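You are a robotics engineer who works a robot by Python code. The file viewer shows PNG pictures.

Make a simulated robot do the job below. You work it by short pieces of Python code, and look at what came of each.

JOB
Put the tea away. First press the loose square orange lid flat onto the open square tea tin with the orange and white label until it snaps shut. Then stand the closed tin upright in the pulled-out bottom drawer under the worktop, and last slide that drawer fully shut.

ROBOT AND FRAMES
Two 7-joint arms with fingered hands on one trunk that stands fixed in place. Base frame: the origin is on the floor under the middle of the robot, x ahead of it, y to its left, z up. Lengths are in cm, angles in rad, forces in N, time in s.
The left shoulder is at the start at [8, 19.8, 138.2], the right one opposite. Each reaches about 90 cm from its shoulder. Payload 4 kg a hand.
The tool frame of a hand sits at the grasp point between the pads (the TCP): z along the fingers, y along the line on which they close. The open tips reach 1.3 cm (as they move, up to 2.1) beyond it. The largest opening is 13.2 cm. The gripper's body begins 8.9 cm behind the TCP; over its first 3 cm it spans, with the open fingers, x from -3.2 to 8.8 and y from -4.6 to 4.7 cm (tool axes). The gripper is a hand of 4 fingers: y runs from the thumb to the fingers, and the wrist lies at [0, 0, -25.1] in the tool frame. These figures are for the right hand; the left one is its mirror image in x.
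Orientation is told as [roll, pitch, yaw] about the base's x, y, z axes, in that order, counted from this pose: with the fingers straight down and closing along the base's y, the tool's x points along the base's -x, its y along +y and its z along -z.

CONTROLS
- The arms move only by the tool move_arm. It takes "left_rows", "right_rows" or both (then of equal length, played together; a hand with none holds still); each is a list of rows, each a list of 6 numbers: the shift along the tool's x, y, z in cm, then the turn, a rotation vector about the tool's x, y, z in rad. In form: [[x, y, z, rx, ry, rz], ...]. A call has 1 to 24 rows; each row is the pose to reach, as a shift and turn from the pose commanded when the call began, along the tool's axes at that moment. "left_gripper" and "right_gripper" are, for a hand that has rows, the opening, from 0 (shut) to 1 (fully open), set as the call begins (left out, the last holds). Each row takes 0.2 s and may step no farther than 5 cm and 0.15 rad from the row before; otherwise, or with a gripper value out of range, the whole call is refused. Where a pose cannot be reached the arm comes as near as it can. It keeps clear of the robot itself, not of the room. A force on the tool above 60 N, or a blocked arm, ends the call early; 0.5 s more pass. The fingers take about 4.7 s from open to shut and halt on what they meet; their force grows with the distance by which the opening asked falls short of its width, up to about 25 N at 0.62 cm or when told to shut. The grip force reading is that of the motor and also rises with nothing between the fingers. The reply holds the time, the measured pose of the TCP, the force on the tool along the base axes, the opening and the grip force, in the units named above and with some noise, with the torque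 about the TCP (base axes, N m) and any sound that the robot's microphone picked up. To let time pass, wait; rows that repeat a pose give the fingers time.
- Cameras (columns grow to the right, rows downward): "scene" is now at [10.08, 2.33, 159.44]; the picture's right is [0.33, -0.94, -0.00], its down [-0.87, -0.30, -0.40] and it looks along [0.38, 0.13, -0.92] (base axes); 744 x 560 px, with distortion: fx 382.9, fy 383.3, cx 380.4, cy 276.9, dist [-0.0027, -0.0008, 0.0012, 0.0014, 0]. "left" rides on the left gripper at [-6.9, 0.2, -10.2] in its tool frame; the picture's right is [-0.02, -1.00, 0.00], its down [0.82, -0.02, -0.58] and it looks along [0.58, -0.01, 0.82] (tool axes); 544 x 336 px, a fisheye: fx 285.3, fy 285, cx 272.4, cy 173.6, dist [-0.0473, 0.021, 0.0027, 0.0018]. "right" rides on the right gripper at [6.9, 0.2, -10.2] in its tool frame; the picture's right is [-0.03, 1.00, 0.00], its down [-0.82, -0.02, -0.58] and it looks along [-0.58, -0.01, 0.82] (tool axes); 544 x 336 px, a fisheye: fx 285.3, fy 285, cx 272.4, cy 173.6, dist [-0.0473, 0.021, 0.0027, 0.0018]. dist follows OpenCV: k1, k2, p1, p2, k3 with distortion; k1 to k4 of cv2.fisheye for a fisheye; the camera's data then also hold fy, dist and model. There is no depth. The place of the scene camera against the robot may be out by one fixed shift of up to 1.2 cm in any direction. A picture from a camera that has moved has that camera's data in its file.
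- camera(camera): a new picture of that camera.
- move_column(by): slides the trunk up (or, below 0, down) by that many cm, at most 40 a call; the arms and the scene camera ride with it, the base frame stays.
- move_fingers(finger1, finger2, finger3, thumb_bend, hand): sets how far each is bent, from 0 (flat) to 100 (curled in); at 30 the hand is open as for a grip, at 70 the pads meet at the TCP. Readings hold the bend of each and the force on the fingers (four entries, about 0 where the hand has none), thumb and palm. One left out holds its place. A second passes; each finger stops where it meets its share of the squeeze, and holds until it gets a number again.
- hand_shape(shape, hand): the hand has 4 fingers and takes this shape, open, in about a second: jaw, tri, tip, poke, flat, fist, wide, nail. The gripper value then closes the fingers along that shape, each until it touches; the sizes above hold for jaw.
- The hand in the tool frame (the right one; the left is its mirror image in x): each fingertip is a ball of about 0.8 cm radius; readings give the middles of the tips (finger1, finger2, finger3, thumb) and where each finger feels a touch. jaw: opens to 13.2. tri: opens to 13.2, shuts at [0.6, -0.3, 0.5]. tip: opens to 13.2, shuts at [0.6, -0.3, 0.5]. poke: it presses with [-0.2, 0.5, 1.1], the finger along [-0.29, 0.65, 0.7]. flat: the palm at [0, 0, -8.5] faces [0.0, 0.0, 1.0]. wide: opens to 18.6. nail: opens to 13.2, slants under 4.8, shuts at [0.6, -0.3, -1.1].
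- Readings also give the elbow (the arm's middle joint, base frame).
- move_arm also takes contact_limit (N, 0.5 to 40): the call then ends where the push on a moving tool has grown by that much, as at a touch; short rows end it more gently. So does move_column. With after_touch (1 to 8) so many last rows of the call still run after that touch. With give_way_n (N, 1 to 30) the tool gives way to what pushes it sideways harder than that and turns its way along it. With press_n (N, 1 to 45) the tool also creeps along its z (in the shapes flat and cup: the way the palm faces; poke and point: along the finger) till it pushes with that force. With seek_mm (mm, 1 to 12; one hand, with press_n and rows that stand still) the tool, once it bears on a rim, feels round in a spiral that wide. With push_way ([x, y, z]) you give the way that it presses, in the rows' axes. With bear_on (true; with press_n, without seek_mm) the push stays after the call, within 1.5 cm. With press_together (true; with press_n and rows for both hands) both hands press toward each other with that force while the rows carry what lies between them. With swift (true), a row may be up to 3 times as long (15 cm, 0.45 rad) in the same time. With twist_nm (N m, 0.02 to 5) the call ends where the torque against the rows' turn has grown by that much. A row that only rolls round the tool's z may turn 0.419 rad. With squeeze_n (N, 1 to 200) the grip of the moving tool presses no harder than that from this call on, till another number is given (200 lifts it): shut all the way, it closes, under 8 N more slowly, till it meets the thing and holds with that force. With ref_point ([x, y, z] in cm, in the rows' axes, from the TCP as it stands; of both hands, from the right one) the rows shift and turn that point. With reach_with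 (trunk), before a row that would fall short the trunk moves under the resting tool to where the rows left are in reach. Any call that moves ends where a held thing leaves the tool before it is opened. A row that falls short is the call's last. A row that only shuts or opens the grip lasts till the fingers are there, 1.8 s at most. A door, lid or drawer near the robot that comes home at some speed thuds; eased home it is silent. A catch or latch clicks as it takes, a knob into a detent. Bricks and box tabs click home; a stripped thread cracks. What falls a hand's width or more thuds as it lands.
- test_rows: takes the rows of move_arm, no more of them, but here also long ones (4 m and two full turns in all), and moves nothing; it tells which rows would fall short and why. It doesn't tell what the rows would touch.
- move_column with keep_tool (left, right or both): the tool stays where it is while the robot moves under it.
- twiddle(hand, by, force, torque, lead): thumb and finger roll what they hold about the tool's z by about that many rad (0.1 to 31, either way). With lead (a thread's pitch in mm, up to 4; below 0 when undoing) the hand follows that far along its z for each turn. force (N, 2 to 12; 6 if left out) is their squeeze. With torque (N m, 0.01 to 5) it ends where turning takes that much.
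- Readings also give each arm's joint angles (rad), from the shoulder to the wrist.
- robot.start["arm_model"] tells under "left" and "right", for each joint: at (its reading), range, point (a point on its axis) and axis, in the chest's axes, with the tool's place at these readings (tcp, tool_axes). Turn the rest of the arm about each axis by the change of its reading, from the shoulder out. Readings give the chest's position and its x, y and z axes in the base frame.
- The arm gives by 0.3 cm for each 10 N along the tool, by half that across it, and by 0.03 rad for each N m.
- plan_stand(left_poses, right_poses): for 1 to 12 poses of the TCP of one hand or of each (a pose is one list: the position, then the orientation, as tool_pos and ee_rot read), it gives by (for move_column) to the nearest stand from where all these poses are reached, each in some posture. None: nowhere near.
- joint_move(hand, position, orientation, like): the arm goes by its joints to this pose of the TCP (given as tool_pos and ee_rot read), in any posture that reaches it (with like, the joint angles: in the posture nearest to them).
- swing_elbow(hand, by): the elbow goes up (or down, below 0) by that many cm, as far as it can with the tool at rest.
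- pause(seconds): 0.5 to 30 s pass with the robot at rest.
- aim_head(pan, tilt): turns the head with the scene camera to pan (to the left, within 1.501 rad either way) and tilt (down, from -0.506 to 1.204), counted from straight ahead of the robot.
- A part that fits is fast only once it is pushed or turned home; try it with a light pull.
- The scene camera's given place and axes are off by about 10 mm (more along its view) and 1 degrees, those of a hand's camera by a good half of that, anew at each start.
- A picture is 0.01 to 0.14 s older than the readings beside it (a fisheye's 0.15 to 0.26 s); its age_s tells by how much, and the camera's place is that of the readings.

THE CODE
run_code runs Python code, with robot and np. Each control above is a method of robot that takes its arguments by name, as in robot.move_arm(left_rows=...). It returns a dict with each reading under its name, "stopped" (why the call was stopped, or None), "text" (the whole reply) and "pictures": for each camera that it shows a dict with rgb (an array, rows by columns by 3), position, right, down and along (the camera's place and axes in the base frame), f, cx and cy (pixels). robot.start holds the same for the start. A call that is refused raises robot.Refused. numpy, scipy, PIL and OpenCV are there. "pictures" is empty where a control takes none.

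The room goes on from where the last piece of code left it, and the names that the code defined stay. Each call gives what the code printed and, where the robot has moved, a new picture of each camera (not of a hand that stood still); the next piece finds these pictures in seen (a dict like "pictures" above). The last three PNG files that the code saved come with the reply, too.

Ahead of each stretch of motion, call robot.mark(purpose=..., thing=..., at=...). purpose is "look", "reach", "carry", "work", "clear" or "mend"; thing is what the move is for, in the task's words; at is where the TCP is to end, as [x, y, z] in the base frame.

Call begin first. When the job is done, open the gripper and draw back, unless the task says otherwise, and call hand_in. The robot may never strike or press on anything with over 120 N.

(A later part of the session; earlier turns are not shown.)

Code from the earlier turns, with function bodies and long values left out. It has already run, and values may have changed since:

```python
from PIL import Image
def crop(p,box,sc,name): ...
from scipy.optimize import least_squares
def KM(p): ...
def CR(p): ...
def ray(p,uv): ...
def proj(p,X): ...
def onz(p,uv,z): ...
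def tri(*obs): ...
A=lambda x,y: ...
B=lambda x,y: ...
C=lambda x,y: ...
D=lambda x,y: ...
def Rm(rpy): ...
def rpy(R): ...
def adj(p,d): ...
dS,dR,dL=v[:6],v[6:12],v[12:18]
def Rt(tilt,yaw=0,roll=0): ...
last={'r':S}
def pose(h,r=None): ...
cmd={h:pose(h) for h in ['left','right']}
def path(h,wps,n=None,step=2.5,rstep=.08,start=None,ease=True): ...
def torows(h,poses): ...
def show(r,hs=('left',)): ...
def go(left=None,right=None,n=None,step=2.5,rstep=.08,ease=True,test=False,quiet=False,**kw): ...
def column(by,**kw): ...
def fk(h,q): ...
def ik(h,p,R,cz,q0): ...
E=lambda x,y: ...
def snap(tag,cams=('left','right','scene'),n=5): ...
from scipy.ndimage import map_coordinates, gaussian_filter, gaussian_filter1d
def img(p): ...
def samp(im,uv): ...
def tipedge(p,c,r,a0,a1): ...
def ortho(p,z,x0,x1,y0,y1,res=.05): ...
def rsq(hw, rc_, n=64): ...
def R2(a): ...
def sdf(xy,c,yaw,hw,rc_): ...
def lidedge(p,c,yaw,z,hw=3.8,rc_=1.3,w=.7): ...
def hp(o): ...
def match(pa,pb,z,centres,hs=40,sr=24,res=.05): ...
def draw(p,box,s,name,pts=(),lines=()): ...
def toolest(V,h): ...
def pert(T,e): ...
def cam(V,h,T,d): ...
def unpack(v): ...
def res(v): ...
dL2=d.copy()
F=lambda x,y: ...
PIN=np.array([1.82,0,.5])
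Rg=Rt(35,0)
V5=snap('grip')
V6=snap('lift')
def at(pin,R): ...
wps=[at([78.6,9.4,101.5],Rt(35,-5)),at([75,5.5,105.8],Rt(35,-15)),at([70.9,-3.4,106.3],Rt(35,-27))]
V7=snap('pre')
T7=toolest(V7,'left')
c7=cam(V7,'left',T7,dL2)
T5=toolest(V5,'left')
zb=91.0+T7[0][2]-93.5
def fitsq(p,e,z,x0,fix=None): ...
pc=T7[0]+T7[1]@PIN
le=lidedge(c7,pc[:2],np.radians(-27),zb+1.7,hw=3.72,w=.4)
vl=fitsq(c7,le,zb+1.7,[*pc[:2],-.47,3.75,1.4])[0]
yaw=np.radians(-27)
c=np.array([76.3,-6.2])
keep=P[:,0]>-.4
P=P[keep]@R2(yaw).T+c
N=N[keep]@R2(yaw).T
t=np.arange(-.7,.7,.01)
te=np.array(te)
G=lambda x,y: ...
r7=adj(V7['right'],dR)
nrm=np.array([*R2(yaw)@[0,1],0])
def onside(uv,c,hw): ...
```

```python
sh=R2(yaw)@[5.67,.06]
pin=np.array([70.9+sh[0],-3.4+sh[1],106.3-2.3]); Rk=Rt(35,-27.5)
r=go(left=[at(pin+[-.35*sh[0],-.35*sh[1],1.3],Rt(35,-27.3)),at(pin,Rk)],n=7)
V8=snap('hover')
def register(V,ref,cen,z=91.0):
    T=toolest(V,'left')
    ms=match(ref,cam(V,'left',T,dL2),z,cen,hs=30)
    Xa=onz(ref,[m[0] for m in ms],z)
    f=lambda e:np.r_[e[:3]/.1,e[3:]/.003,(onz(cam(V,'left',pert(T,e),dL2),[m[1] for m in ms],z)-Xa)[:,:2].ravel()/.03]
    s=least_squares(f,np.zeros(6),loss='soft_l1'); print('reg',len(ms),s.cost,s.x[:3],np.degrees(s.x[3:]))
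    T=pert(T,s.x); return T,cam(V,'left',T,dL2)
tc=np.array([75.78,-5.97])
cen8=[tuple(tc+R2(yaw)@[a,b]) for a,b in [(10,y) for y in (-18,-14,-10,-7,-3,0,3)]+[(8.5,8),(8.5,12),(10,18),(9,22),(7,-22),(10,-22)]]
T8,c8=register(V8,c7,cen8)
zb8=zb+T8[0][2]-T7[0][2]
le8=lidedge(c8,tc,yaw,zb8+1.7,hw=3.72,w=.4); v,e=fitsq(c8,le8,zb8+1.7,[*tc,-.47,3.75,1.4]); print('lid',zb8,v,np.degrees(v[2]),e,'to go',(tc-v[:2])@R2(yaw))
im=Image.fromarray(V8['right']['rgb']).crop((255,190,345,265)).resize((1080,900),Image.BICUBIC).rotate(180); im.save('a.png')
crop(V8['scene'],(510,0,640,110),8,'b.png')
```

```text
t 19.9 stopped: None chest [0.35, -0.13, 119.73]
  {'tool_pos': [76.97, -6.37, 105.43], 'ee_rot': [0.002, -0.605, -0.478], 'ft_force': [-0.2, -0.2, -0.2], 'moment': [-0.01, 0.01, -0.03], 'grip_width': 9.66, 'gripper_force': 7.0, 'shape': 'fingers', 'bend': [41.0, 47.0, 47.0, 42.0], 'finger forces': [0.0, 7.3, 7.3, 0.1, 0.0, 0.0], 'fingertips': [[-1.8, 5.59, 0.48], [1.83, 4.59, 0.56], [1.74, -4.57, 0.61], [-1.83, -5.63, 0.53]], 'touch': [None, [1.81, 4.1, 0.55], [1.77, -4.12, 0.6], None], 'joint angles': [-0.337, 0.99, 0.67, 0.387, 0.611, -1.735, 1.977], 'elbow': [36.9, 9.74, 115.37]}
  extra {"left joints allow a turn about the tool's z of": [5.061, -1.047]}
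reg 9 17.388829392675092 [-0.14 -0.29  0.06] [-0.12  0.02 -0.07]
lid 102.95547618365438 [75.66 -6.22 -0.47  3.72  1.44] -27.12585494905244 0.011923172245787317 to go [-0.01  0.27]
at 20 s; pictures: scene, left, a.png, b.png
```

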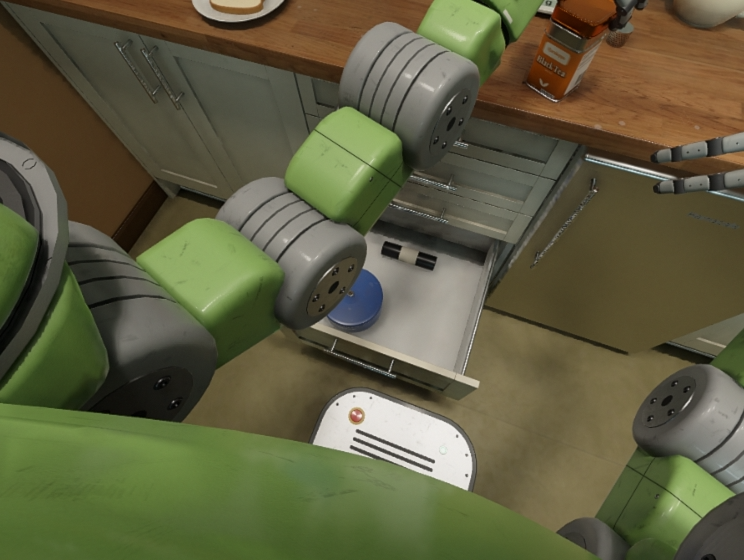

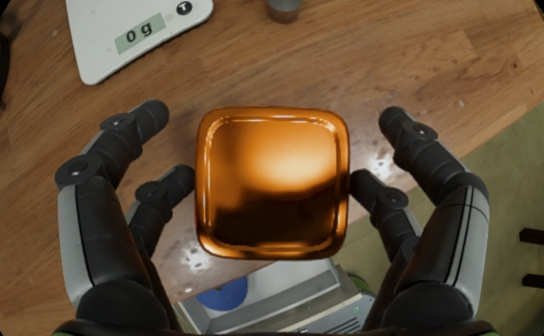

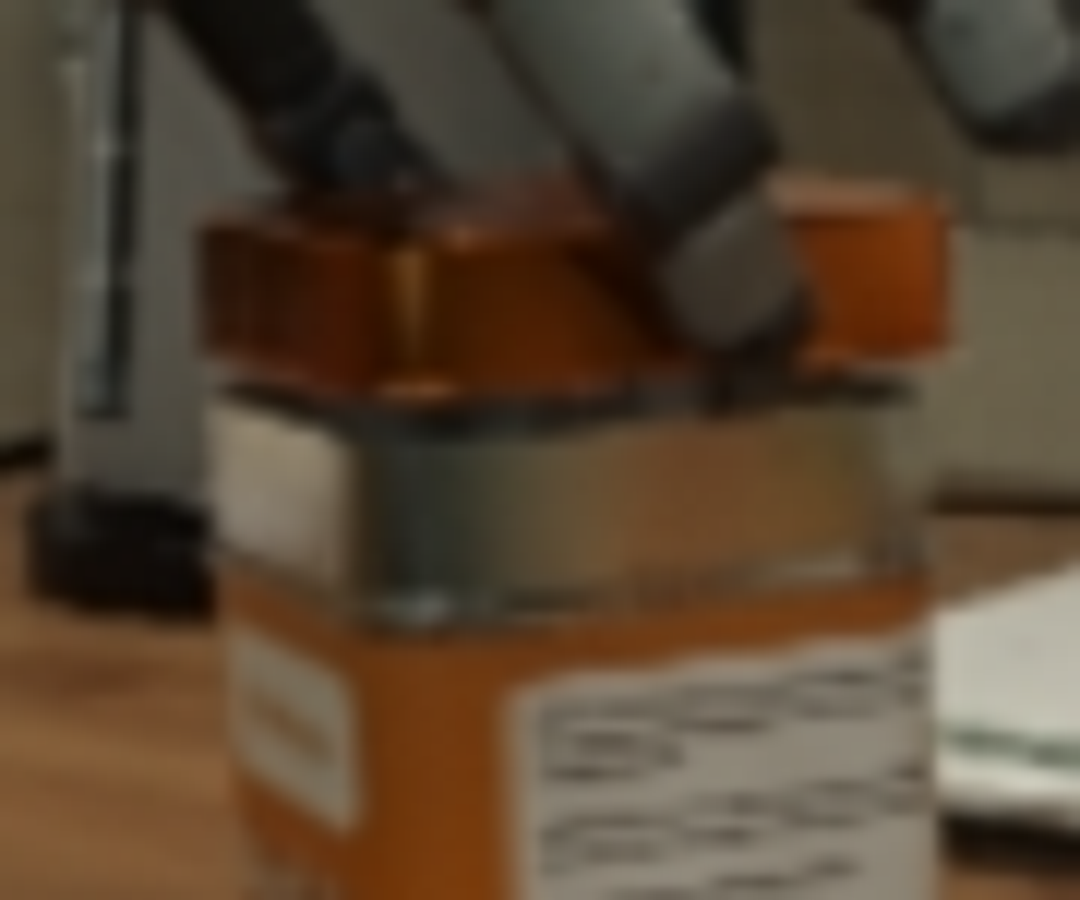

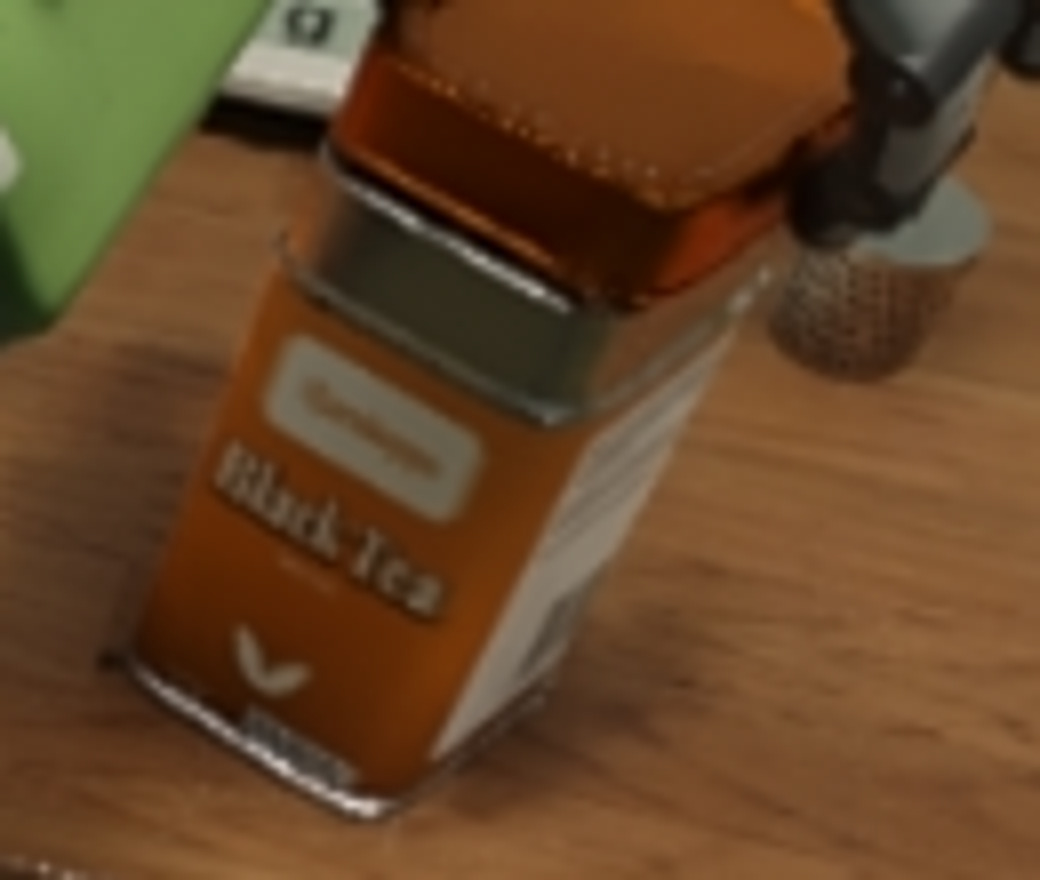

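```python
def vplane(p,c,z0=90,z1=107,w=7,res=.02):
    d=np.r_[c-p['position'][:2],0]; d/=np.linalg.norm(d); rt=np.array([d[1],-d[0],0])
    us=np.arange(-w,w,res); zs=np.arange(z1,z0,-res); Z,U=np.meshgrid(zs,us,indexing='ij')
    X=np.r_[c,0]+U.reshape(-1,1)*rt+Z.reshape(-1,1)*[0,0,1]
    return samp(img(p),proj(p,X).reshape(Z.shape+(2,))),us,zs,rt
outs=[]
for p in [adj(V8['scene'],dS),adj(V8['right'],dR)]:
    o,us,zs,rt=vplane(p,tc); print(rt[:2]@R2(yaw))
    sat=(o[...,0]-o[...,1])/(o[...,0]+o[...,1]+5)
    for z in [92,93,94,96,98,99.5,103.3,103.7,104.1,104.4]:
        i=np.argmin(abs(zs-z)); d=gaussian_filter1d(sat[i-5:i+6].mean(0),5,order=1)
        L=(us>-6.2)&(us<-3); Rr=(us>3)&(us<6)
        a,b=us[L][np.argmax(d[L])],us[Rr][np.argmin(d[Rr])]; print(z,round(a,2),round(b,2),round((a+b)/2,2))
    o=np.clip(o*1.7,0,255).astype(np.uint8).copy()
    for u in range(-6,7): o[::6,int((u+7)/.02)]=(0,255,255)
    outs.append(o)
Image.fromarray(np.hstack(outs)).save('a.png')
cen8=[tuple(tc+R2(yaw)@[a,b]) for a,b in [(10,y) for y in (-20,-17,-14,-12,-10,-8,8,10,12,14,17,20)]+[(8.5,y) for y in (-24,-21,-18,18,21,24)]]
for m in match(c7,cam(V8,'left',toolest(V8,'left'),dL2),91,cen8,hs=26): print((np.array(m[2])-tc)@R2(yaw),m[3]@R2(yaw),round(m[4],2))
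Image.fromarray(np.hstack([ortho(c,91,66,100,-36,20,.07) for c in (c7,c8)]).astype(np.uint8)).save('b.png')
```

```text
[ 0.35 -0.94]
92 -4.52 3.02 -0.75
93 -4.46 3.02 -0.72
94 -4.48 3.02 -0.73
96 -4.48 3.02 -0.73
98 -4.46 3.02 -0.72
99.5 -4.26 3.02 -0.62
103.3 -4.28 4.18 -0.05
103.7 -4.22 3.84 -0.19
104.1 -4.22 4.94 0.36
104.4 -4.36 4.54 0.09
[ 0.92 -0.39]
92 -3.78 4.08 0.15
93 -3.84 4.1 0.13
94 -3.72 3.3 -0.21
96 -3.04 5.42 1.19
98 -3.18 4.82 0.82
99.5 -3.42 4.74 0.66
103.3 -3.78 5.04 0.63
103.7 -3.78 5.04 0.63
104.1 -3.76 5.06 0.65
104.4 -3.8 5.0 0.6
[ 10. -20.] [-0.03  0.44] 0.97
[ 10. -17.] [-0.03  0.43] 0.95
[ 10. -14.] [-0.03  0.44] 0.84
[ 10. -12.] [-0.02  0.42] 0.96
[ 10. -10.] [-0.01  0.42] 0.97
[10. -8.] [-0.03  0.38] 0.94
[10.  8.] [0.   0.34] 0.98
[10. 10.] [0.01 0.34] 0.98
[10. 12.] [0.01 0.34] 0.98
[10. 14.] [0.01 0.32] 0.97
[10. 17.] [-0.04  0.26] 0.99
[10. 20.] [-0.22  0.52] 0.96
[  8.5 -24. ] [-0.04  0.46] 0.99
[  8.5 -21. ] [-0.02  0.45] 0.97
[  8.5 -18. ] [0.02 0.37] 0.9
[ 8.5 18. ] [0.02 0.31] 0.97
[ 8.5 21. ] [-0.14  0.63] 0.95
[ 8.5 24. ] [0.03 0.31] 0.97
at 20 s; pictures: a.png, b.png
```

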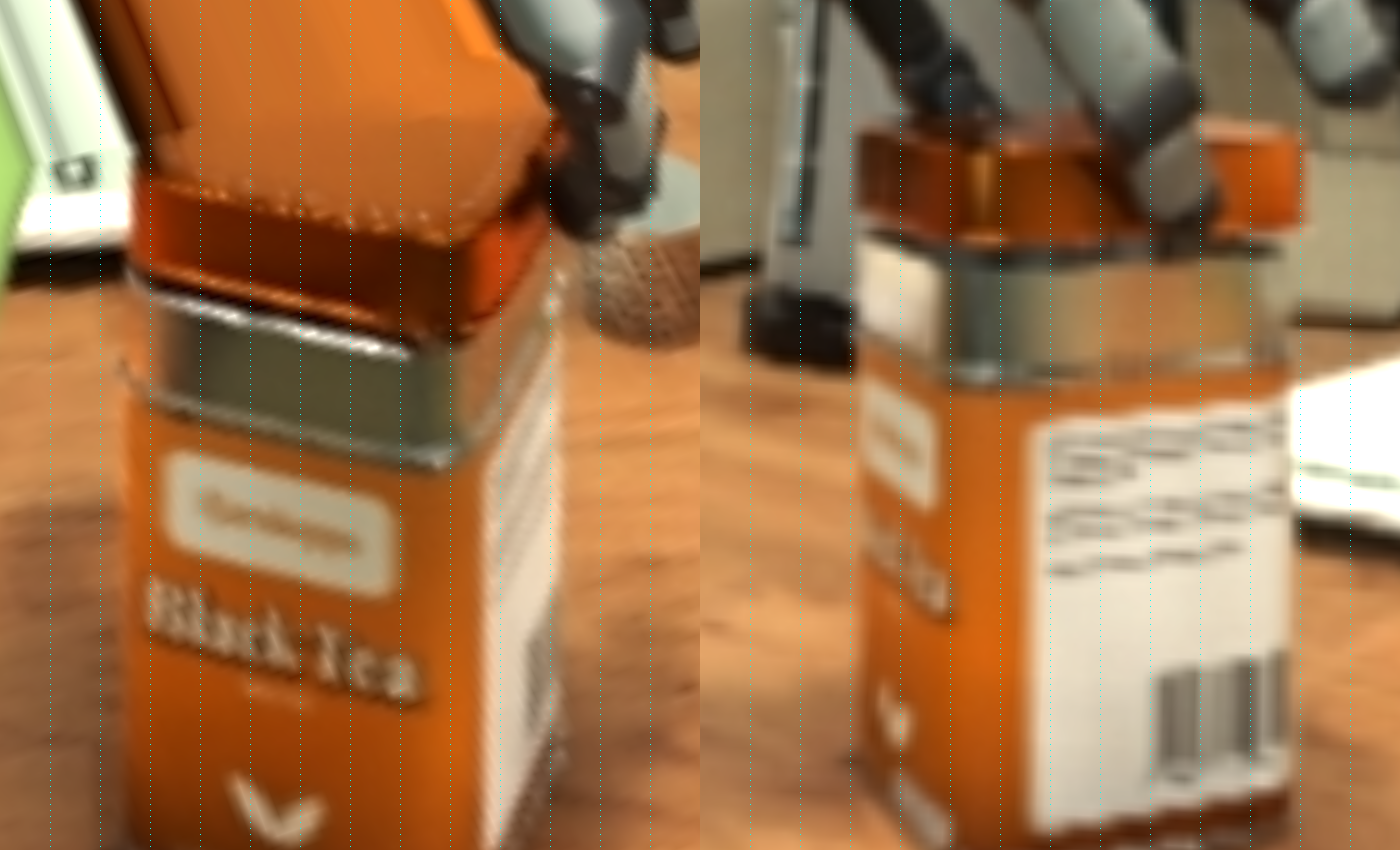

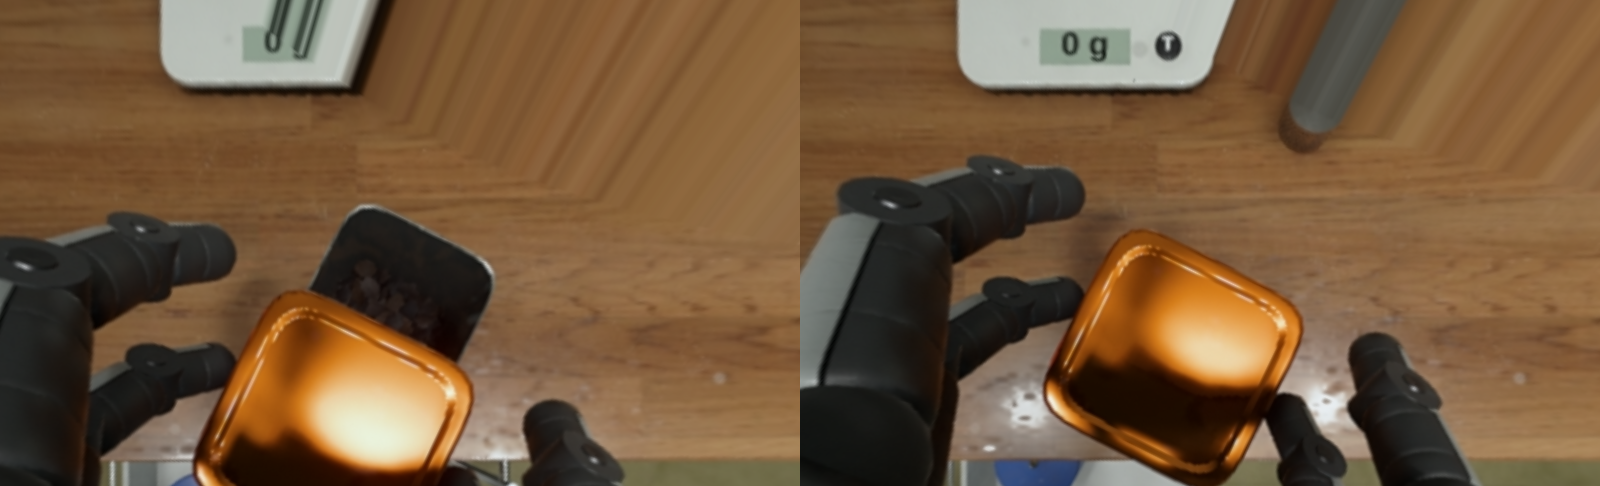

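```python
pin=pin+np.r_[R2(yaw)@[-.02,.25],-.25]
r=go(left=[at(pin,Rk)],n=2)
V9=snap('hover2')
cen8=[tuple(tc+R2(yaw)@[a,b]) for a,b in [(10,y) for y in (-20,-17,-14,-12,-10,-8,8,10,12,14)]+[(8.5,y) for y in (-24,-21,18,24)]]
def check(V):
    T,c_=register(V,c7,cen8); z=zb+T[0][2]-T7[0][2]
    le=lidedge(c_,tc,yaw,z+1.7,hw=3.72,w=.4); v,e=fitsq(c_,le,z+1.7,[*tc,-.47,3.75,1.4]); print('lid',z,v,np.degrees(v[2]),e,'to go',(tc-v[:2])@R2(yaw))
def sides(V,name='a.png'):
    outs=[]
    for p in [adj(V['scene'],dS),adj(V['right'],dR)]:
        o=np.clip(vplane(p,tc)[0]*1.7,0,255).astype(np.uint8).copy()
        for u in range(-6,7): o[::6,int((u+7)/.02)]=(0,255,255)
        outs.append(o)
    Image.fromarray(np.hstack(outs)).save(name)
check(V9); sides(V9)
```

```text
t 20.6 stopped: None chest [0.34, -0.12, 119.73]
  {'tool_pos': [77.1, -6.25, 105.14], 'ee_rot': [0.002, -0.607, -0.478], 'ft_force': [0.4, 0.2, 0.3], 'moment': [0.02, 0.02, 0.02], 'grip_width': 9.66, 'gripper_force': 6.8, 'shape': 'fingers', 'bend': [41.0, 47.0, 47.0, 42.0], 'finger forces': [0.0, 7.4, 7.3, 0.1, 0.0, 0.0], 'fingertips': [[-1.8, 5.59, 0.48], [1.83, 4.59, 0.56], [1.74, -4.57, 0.61], [-1.83, -5.63, 0.53]], 'touch': [None, [1.77, 4.11, 0.62], [1.85, -4.07, 0.5], None], 'joint angles': [-0.333, 0.981, 0.672, 0.393, 0.613, -1.73, 1.972], 'elbow': [36.74, 9.8, 115.36]}
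  extra {"left joints allow a turn about the tool's z of": [5.061, -1.047]}
reg 14 5.248424455750551 [-0.15 -0.37  0.03] [0.01 0.   0.05]
lid 102.66711774229537 [75.8  -6.08 -0.47  3.72  1.43] -27.012373768142748 0.016287645164835274 to go [-0.07  0.09]
at 21 s; pictures: scene, a.png
```

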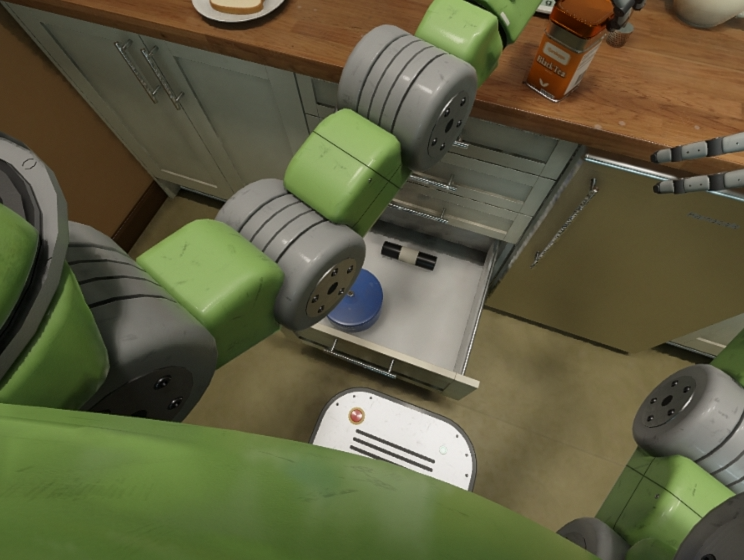

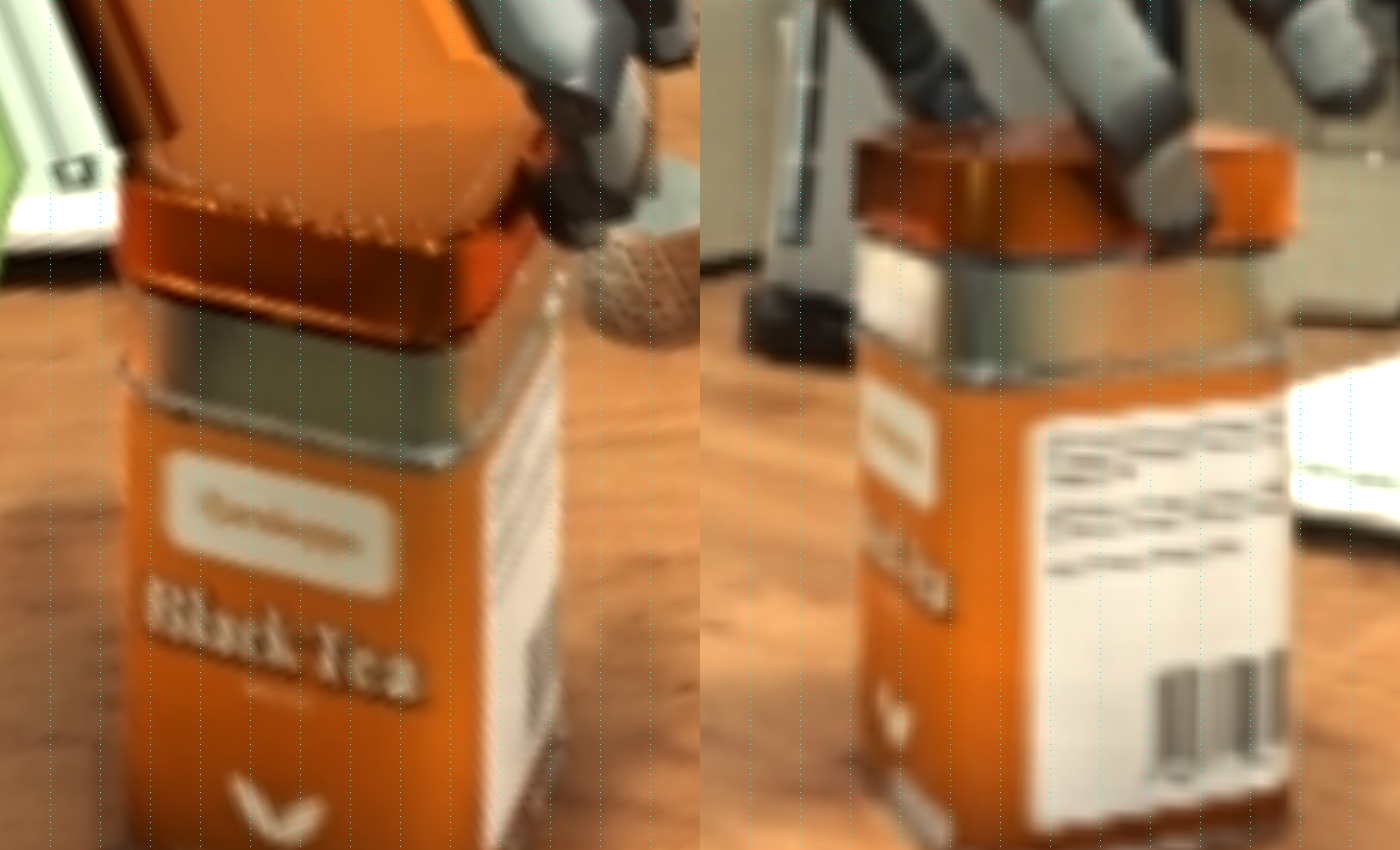

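```python
robot.mark(purpose='work',thing='orange lid onto the tea tin',at=[77.1,-6.3,103.2])
o_=np.r_[R2(yaw)@[-.03,.04],0]
r=go(left=[at(pin+o_+[0,0,-.2],Rk),at(pin+o_+[0,0,-2.4],Rk)],n=14,ease=False,contact_limit=5)
V10=snap('set')
check(V10); sides(V10)
```

```text
t 23.9 stopped: stopped in row 14 (left hand): the force on the tool changed by as much as was asked; the commanded pose now lies on the row's line, as far along as the tool got chest [0.33, -0.13, 119.73]
  {'tool_pos': [77.04, -6.28, 103.4], 'ee_rot': [0.004, -0.61, -0.483], 'ft_force': [0.9, 0.0, 1.7], 'moment': [0.02, -0.02, 0.03], 'grip_width': 9.66, 'gripper_force': 7.8, 'shape': 'fingers', 'bend': [41.0, 47.0, 47.0, 42.0], 'finger forces': [0.0, 7.8, 7.8, 0.0, 0.0, 0.0], 'fingertips': [[-1.8, 5.59, 0.48], [1.83, 4.59, 0.56], [1.74, -4.57, 0.61], [-1.83, -5.63, 0.53]], 'touch': [None, [1.78, 4.1, 0.66], [1.88, -4.16, 0.56], None], 'joint angles': [-0.332, 0.937, 0.679, 0.41, 0.602, -1.703, 1.953], 'elbow': [36.46, 10.02, 113.94]}
  extra {"left joints allow a turn about the tool's z of": [5.061, -1.047], 'stopped in row 14 (left hand)': "the force on the tool changed by as much as was asked; the commanded pose now lies on the row's line, as far along as the tool got"}
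reg 14 3.737984304289024 [-0.14 -0.25  0.03] [-0.03  0.01  0.01]
lid 100.95458506961342 [75.8  -5.94 -0.48  3.73  1.46] -27.351133285171393 0.016348019759671706 to go [-0.01 -0.04]
at 24 s; pictures: scene, left, a.png
```

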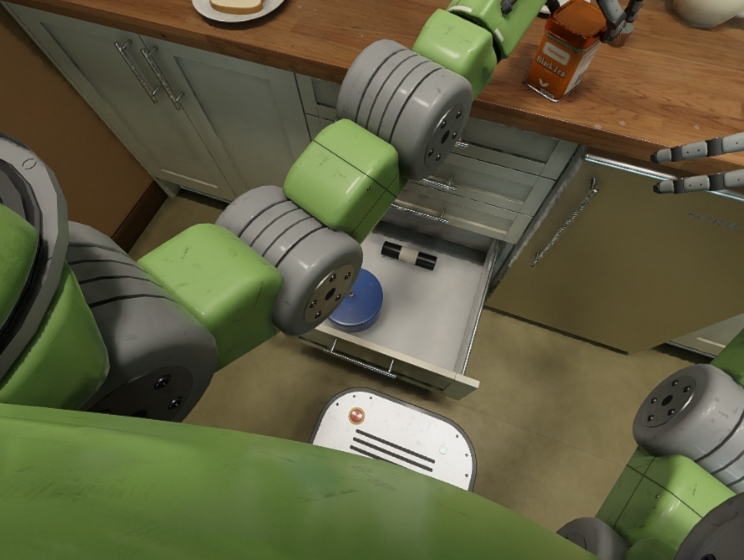

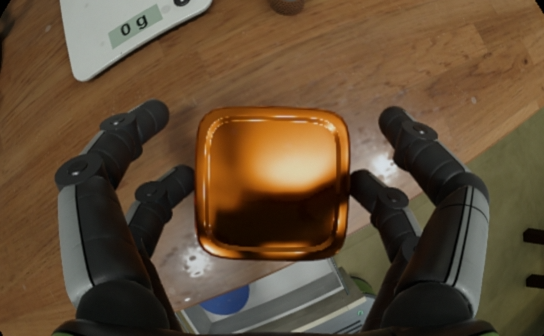

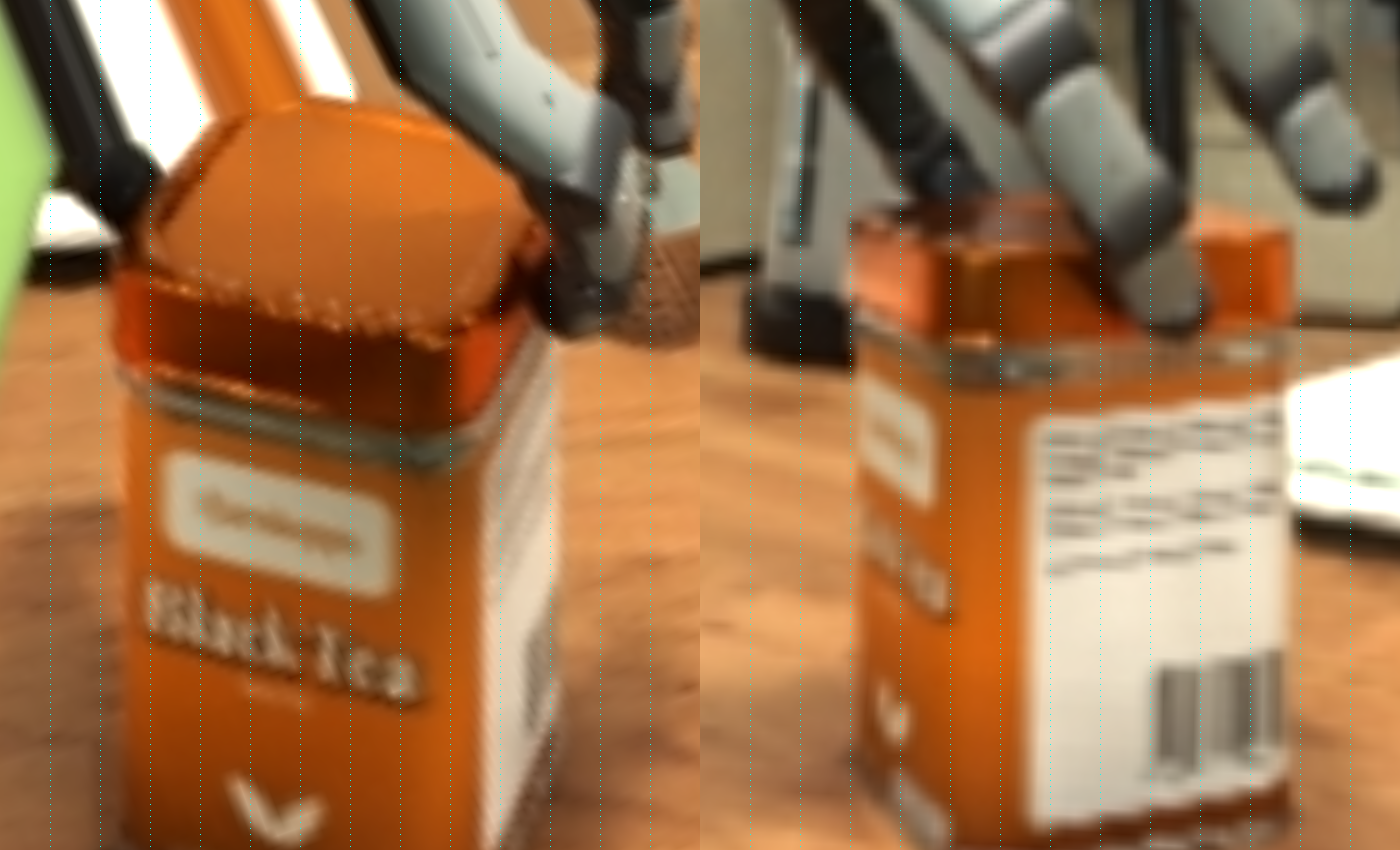

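```python
p0=cmd['left'][0].copy(); cmd['left']=(p0,Rk)
r=go(left=[(p0+np.r_[R2(yaw)@[.15,0],-1.25],Rk)],n=8,ease=False,contact_limit=32)
print(r['text'][-400:])
V11=snap('press')
sides(V11)
```

```text
t 25.9 stopped: None chest [0.11, -0.11, 119.63]
  {'tool_pos': [77.05, -6.11, 102.61], 'ee_rot': [0.004, -0.612, -0.482], 'ft_force': [-0.1, -1.4, 6.7], 'moment': [0.01, 0.11, -0.02], 'grip_width': 9.66, 'gripper_force': 7.9, 'shape': 'fingers', 'bend': [41.0, 47.0, 47.0, 42.0], 'finger forces': [0.0, 7.3, 8.0, 0.1, 0.1, 0.1], 'fingertips': [[-1.8, 5.59, 0.48], [1.83, 4.59, 0.56], [1.74, -4.57, 0.61], [-1.83, -5.63, 0.53]], 'touch': [None, [1.84, 4.15, 0.63], [1.81, -4.11, 0.61], None], 'joint angles': [-0.332, 0.923, 0.67, 0.415, 0.595, -1.681, 1.941], 'elbow': [36.63, 10.22, 113.59]}
  extra {"left joints allow a turn about the tool's z of": [5.061, -1.047]}
-7.38, 0.5], [1.79, -7.39, 0.5]]
right_joint angles: [0.384, -0.241, 1.627, 1.009, 2.632, 2.604, -0.171]
right_elbow: [20.2, -24.71, 103.68]
left joints allow a turn about the tool's z of: [5.061, -1.047]
trunk travel left (down, up): [-60.6, 23.4]
chest position: [0.11, -0.11, 119.63]
chest axes: [[1.0, -0.0001, -0.0018], [0.0001, 1.0, 0.001], [0.0018, -0.001, 1.0]]
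head pan, tilt: [0.333, 1.155]
at 26 s; pictures: scene, left, a.png
```

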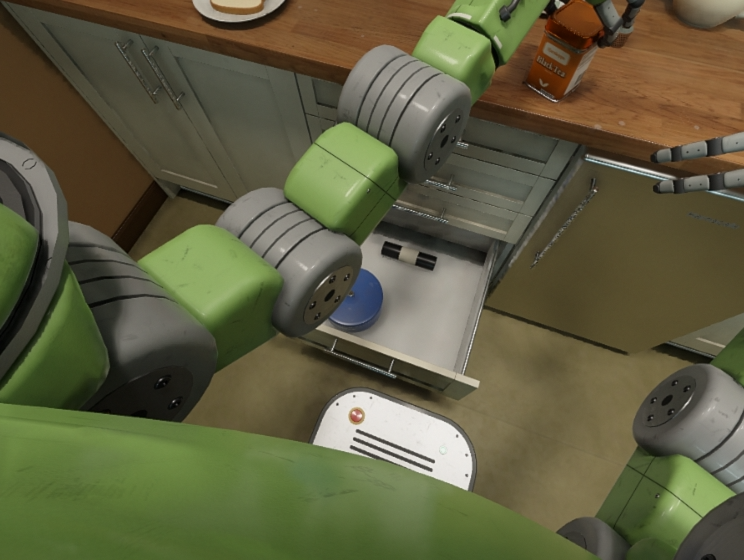

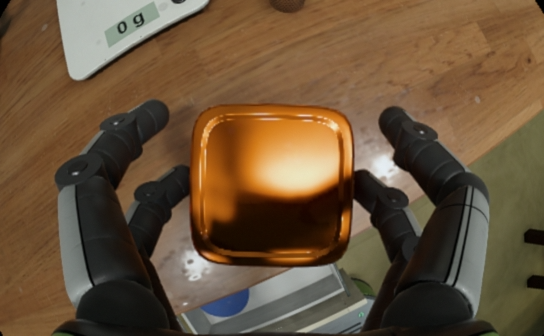

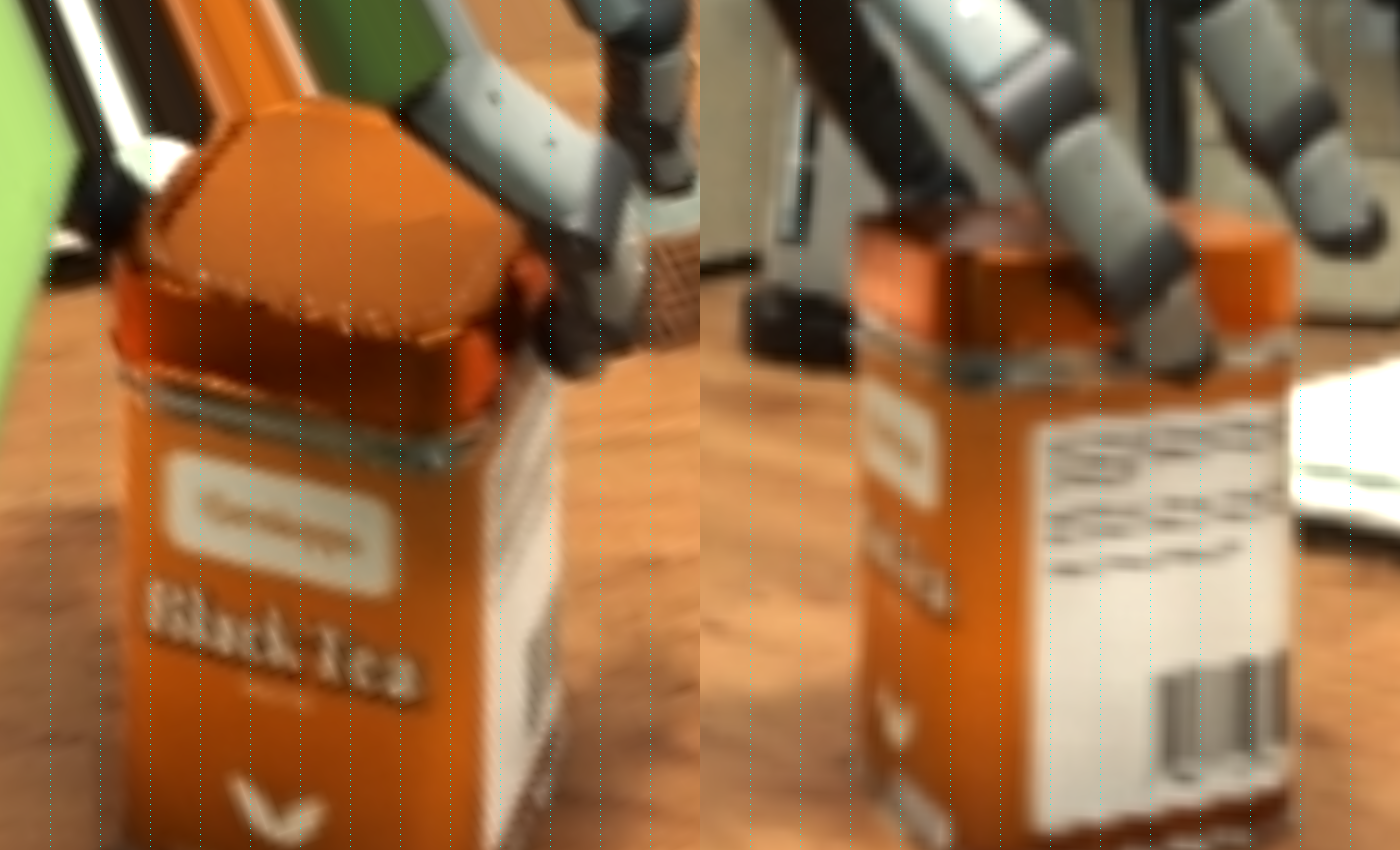

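```python
def goposes(poses,h='left',**kw):
    r=robot.move_arm(**{h+'_rows':torows(h,poses)},**kw); last['r']=r
    cmd[h]=pose(h) if r['stopped'] else poses[-1]
    show(r,(h,)); return r
print(cmd['left'][0])
cmd['left']=(p0+np.r_[R2(yaw)@[.15,0],-1.25],Rk)
pa=cmd['left'][0].copy(); pb=np.r_[p0[:2]+R2(yaw)@[-.15,0],106.1]
ps=[(pa+[0,0,dz],Rk) for dz in (.15,.3,.4)]
ps+=path('left',[(pb,Rk)],n=5,start=ps[-1])
r=goposes(ps,left_gripper=.68)
V12=snap('rel'); sides(V12)
```

```text
[ 77.05  -6.11 102.61]
t 28.0 stopped: None chest [0.45, -0.16, 119.58]
  {'tool_pos': [76.96, -6.12, 106.16], 'ee_rot': [0.004, -0.609, -0.483], 'ft_force': [-0.1, 0.6, 0.3], 'moment': [0.01, 0.01, -0.01], 'grip_width': 8.95, 'gripper_force': 0.1, 'shape': 'jaw', 'bend': [43.0, 43.0, 43.0, 43.0], 'finger forces': [0.0, 0.1, 0.1, 0.1, 0.1, 0.0], 'fingertips': [[-1.82, 5.2, 0.64], [1.8, 5.22, 0.64], [1.83, -5.23, 0.63], [-1.83, -5.36, 0.45]], 'joint angles': [-0.33, 0.991, 0.691, 0.374, 0.62, -1.742, 1.97], 'elbow': [36.92, 10.11, 116.12]}
  extra {"left joints allow a turn about the tool's z of": [5.061, -1.047]}
at 28 s; pictures: scene, left, a.png
```

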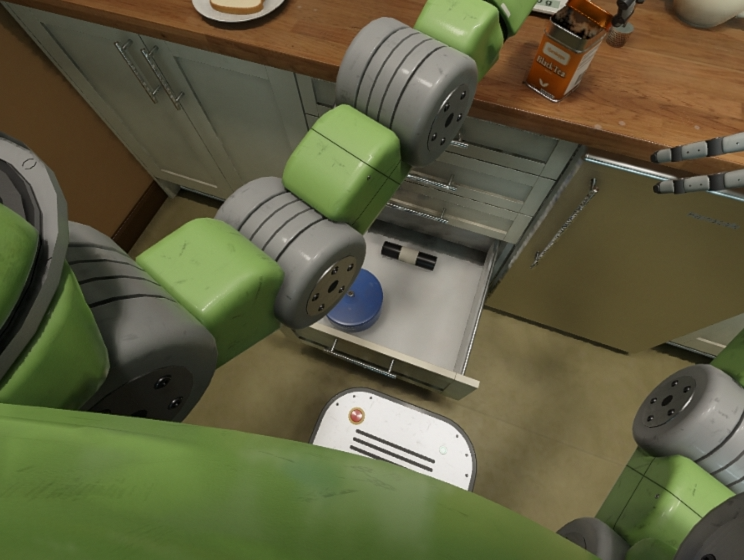

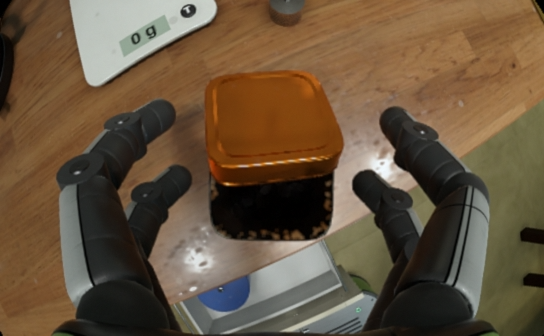

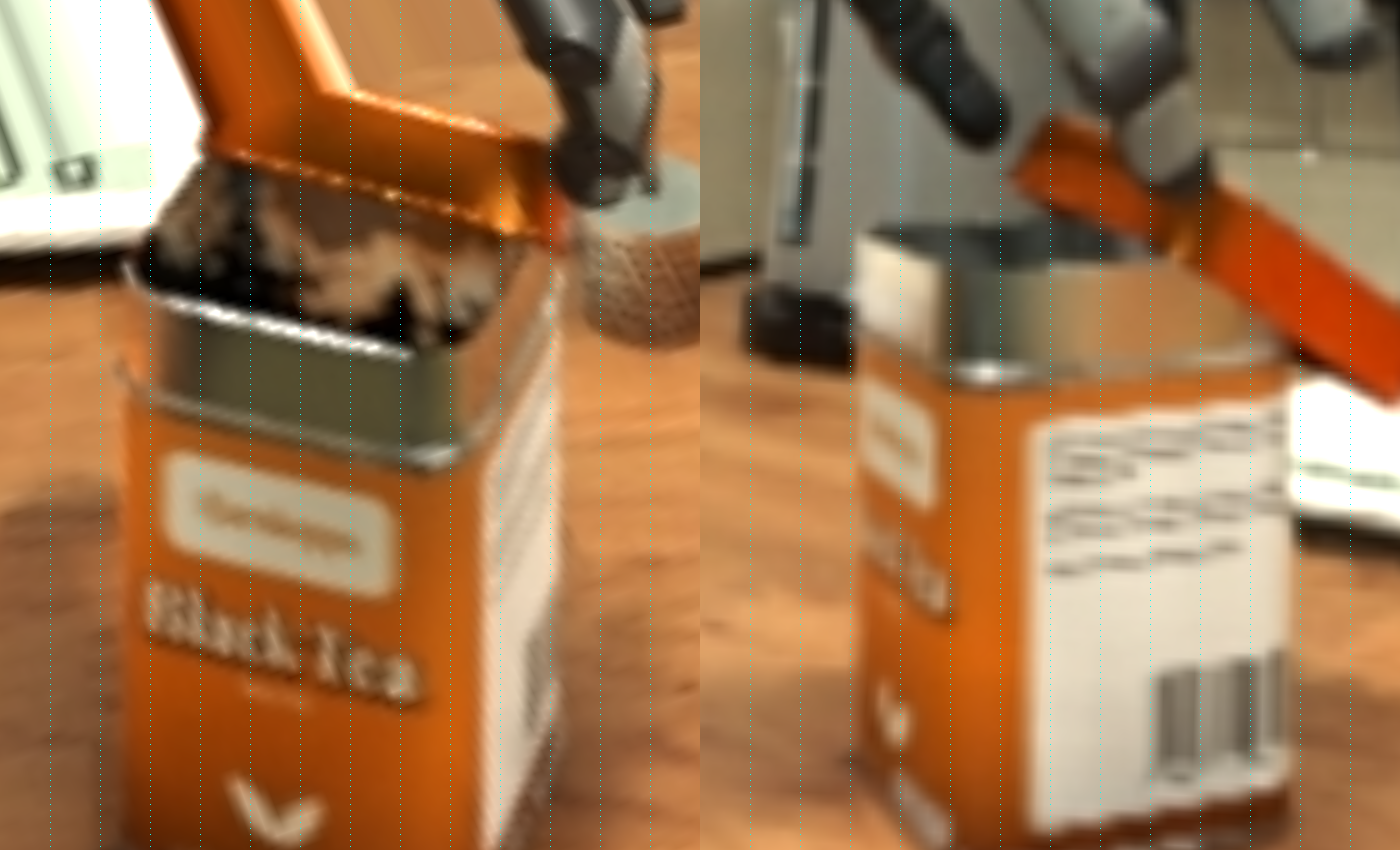

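```python
print(r['text'])
V13=snap('after')
print(np.abs(V13['left']['f32']-V12['left']['f32'])[70:240,200:345].mean())
crop(V13['left'],(130,50,430,260),4,'a.png')
Image.fromarray(V13['right']['rgb']).crop((225,170,345,270)).resize((1200,1000),Image.BICUBIC).rotate(180).save('b.png')
crop(V13['scene'],(510,0,650,110),8,'c.png')
```

```text
time: 28.0
left_tool_pos: [76.96, -6.12, 106.16]
left_ee_rot: [0.004, -0.609, -0.483]
left_ft_force: [-0.1, 0.6, 0.3]
left_moment: [0.01, 0.01, -0.01]
left_grip_width: 8.95
left_gripper_force: 0.1
left_shape: jaw
left_bend: [43.0, 43.0, 43.0, 43.0]
left_finger forces: [0.0, 0.1, 0.1, 0.1, 0.1, 0.0]
left_fingertips: [[-1.82, 5.2, 0.64], [1.8, 5.22, 0.64], [1.83, -5.23, 0.63], [-1.83, -5.36, 0.45]]
left_joint angles: [-0.33, 0.991, 0.691, 0.374, 0.62, -1.742, 1.97]
left_elbow: [36.92, 10.11, 116.12]
right_tool_pos: [53.88, -25.18, 103.01]
right_ee_rot: [0.004, -0.611, 0.622]
right_ft_force: [0.6, 0.2, 0.4]
right_moment: [-0.01, -0.03, -0.01]
right_grip_width: 13.17
right_gripper_force: 0.0
right_shape: jaw
right_bend: [30.0, 30.0, 30.0, 30.0]
right_finger forces: [0.1, 0.0, 0.0, 0.1, 0.0, 0.0]
right_fingertips: [[1.85, 7.34, 0.5], [-1.83, 7.34, 0.56], [-1.82, -7.38, 0.5], [1.79, -7.39, 0.5]]
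right_joint angles: [0.384, -0.243, 1.628, 1.011, 2.632, 2.606, -0.173]
right_elbow: [20.2, -24.71, 103.68]
left joints allow a turn about the tool's z of: [5.061, -1.047]
trunk travel left (down, up): [-60.6, 23.4]
chest position: [0.45, -0.16, 119.58]
chest axes: [[1.0, 0.0, -0.0029], [0.0, 1.0, 0.001], [0.0029, -0.001, 1.0]]
head pan, tilt: [0.333, 1.155]
0.8423529
at 28 s; pictures: a.png, b.png, c.png
```

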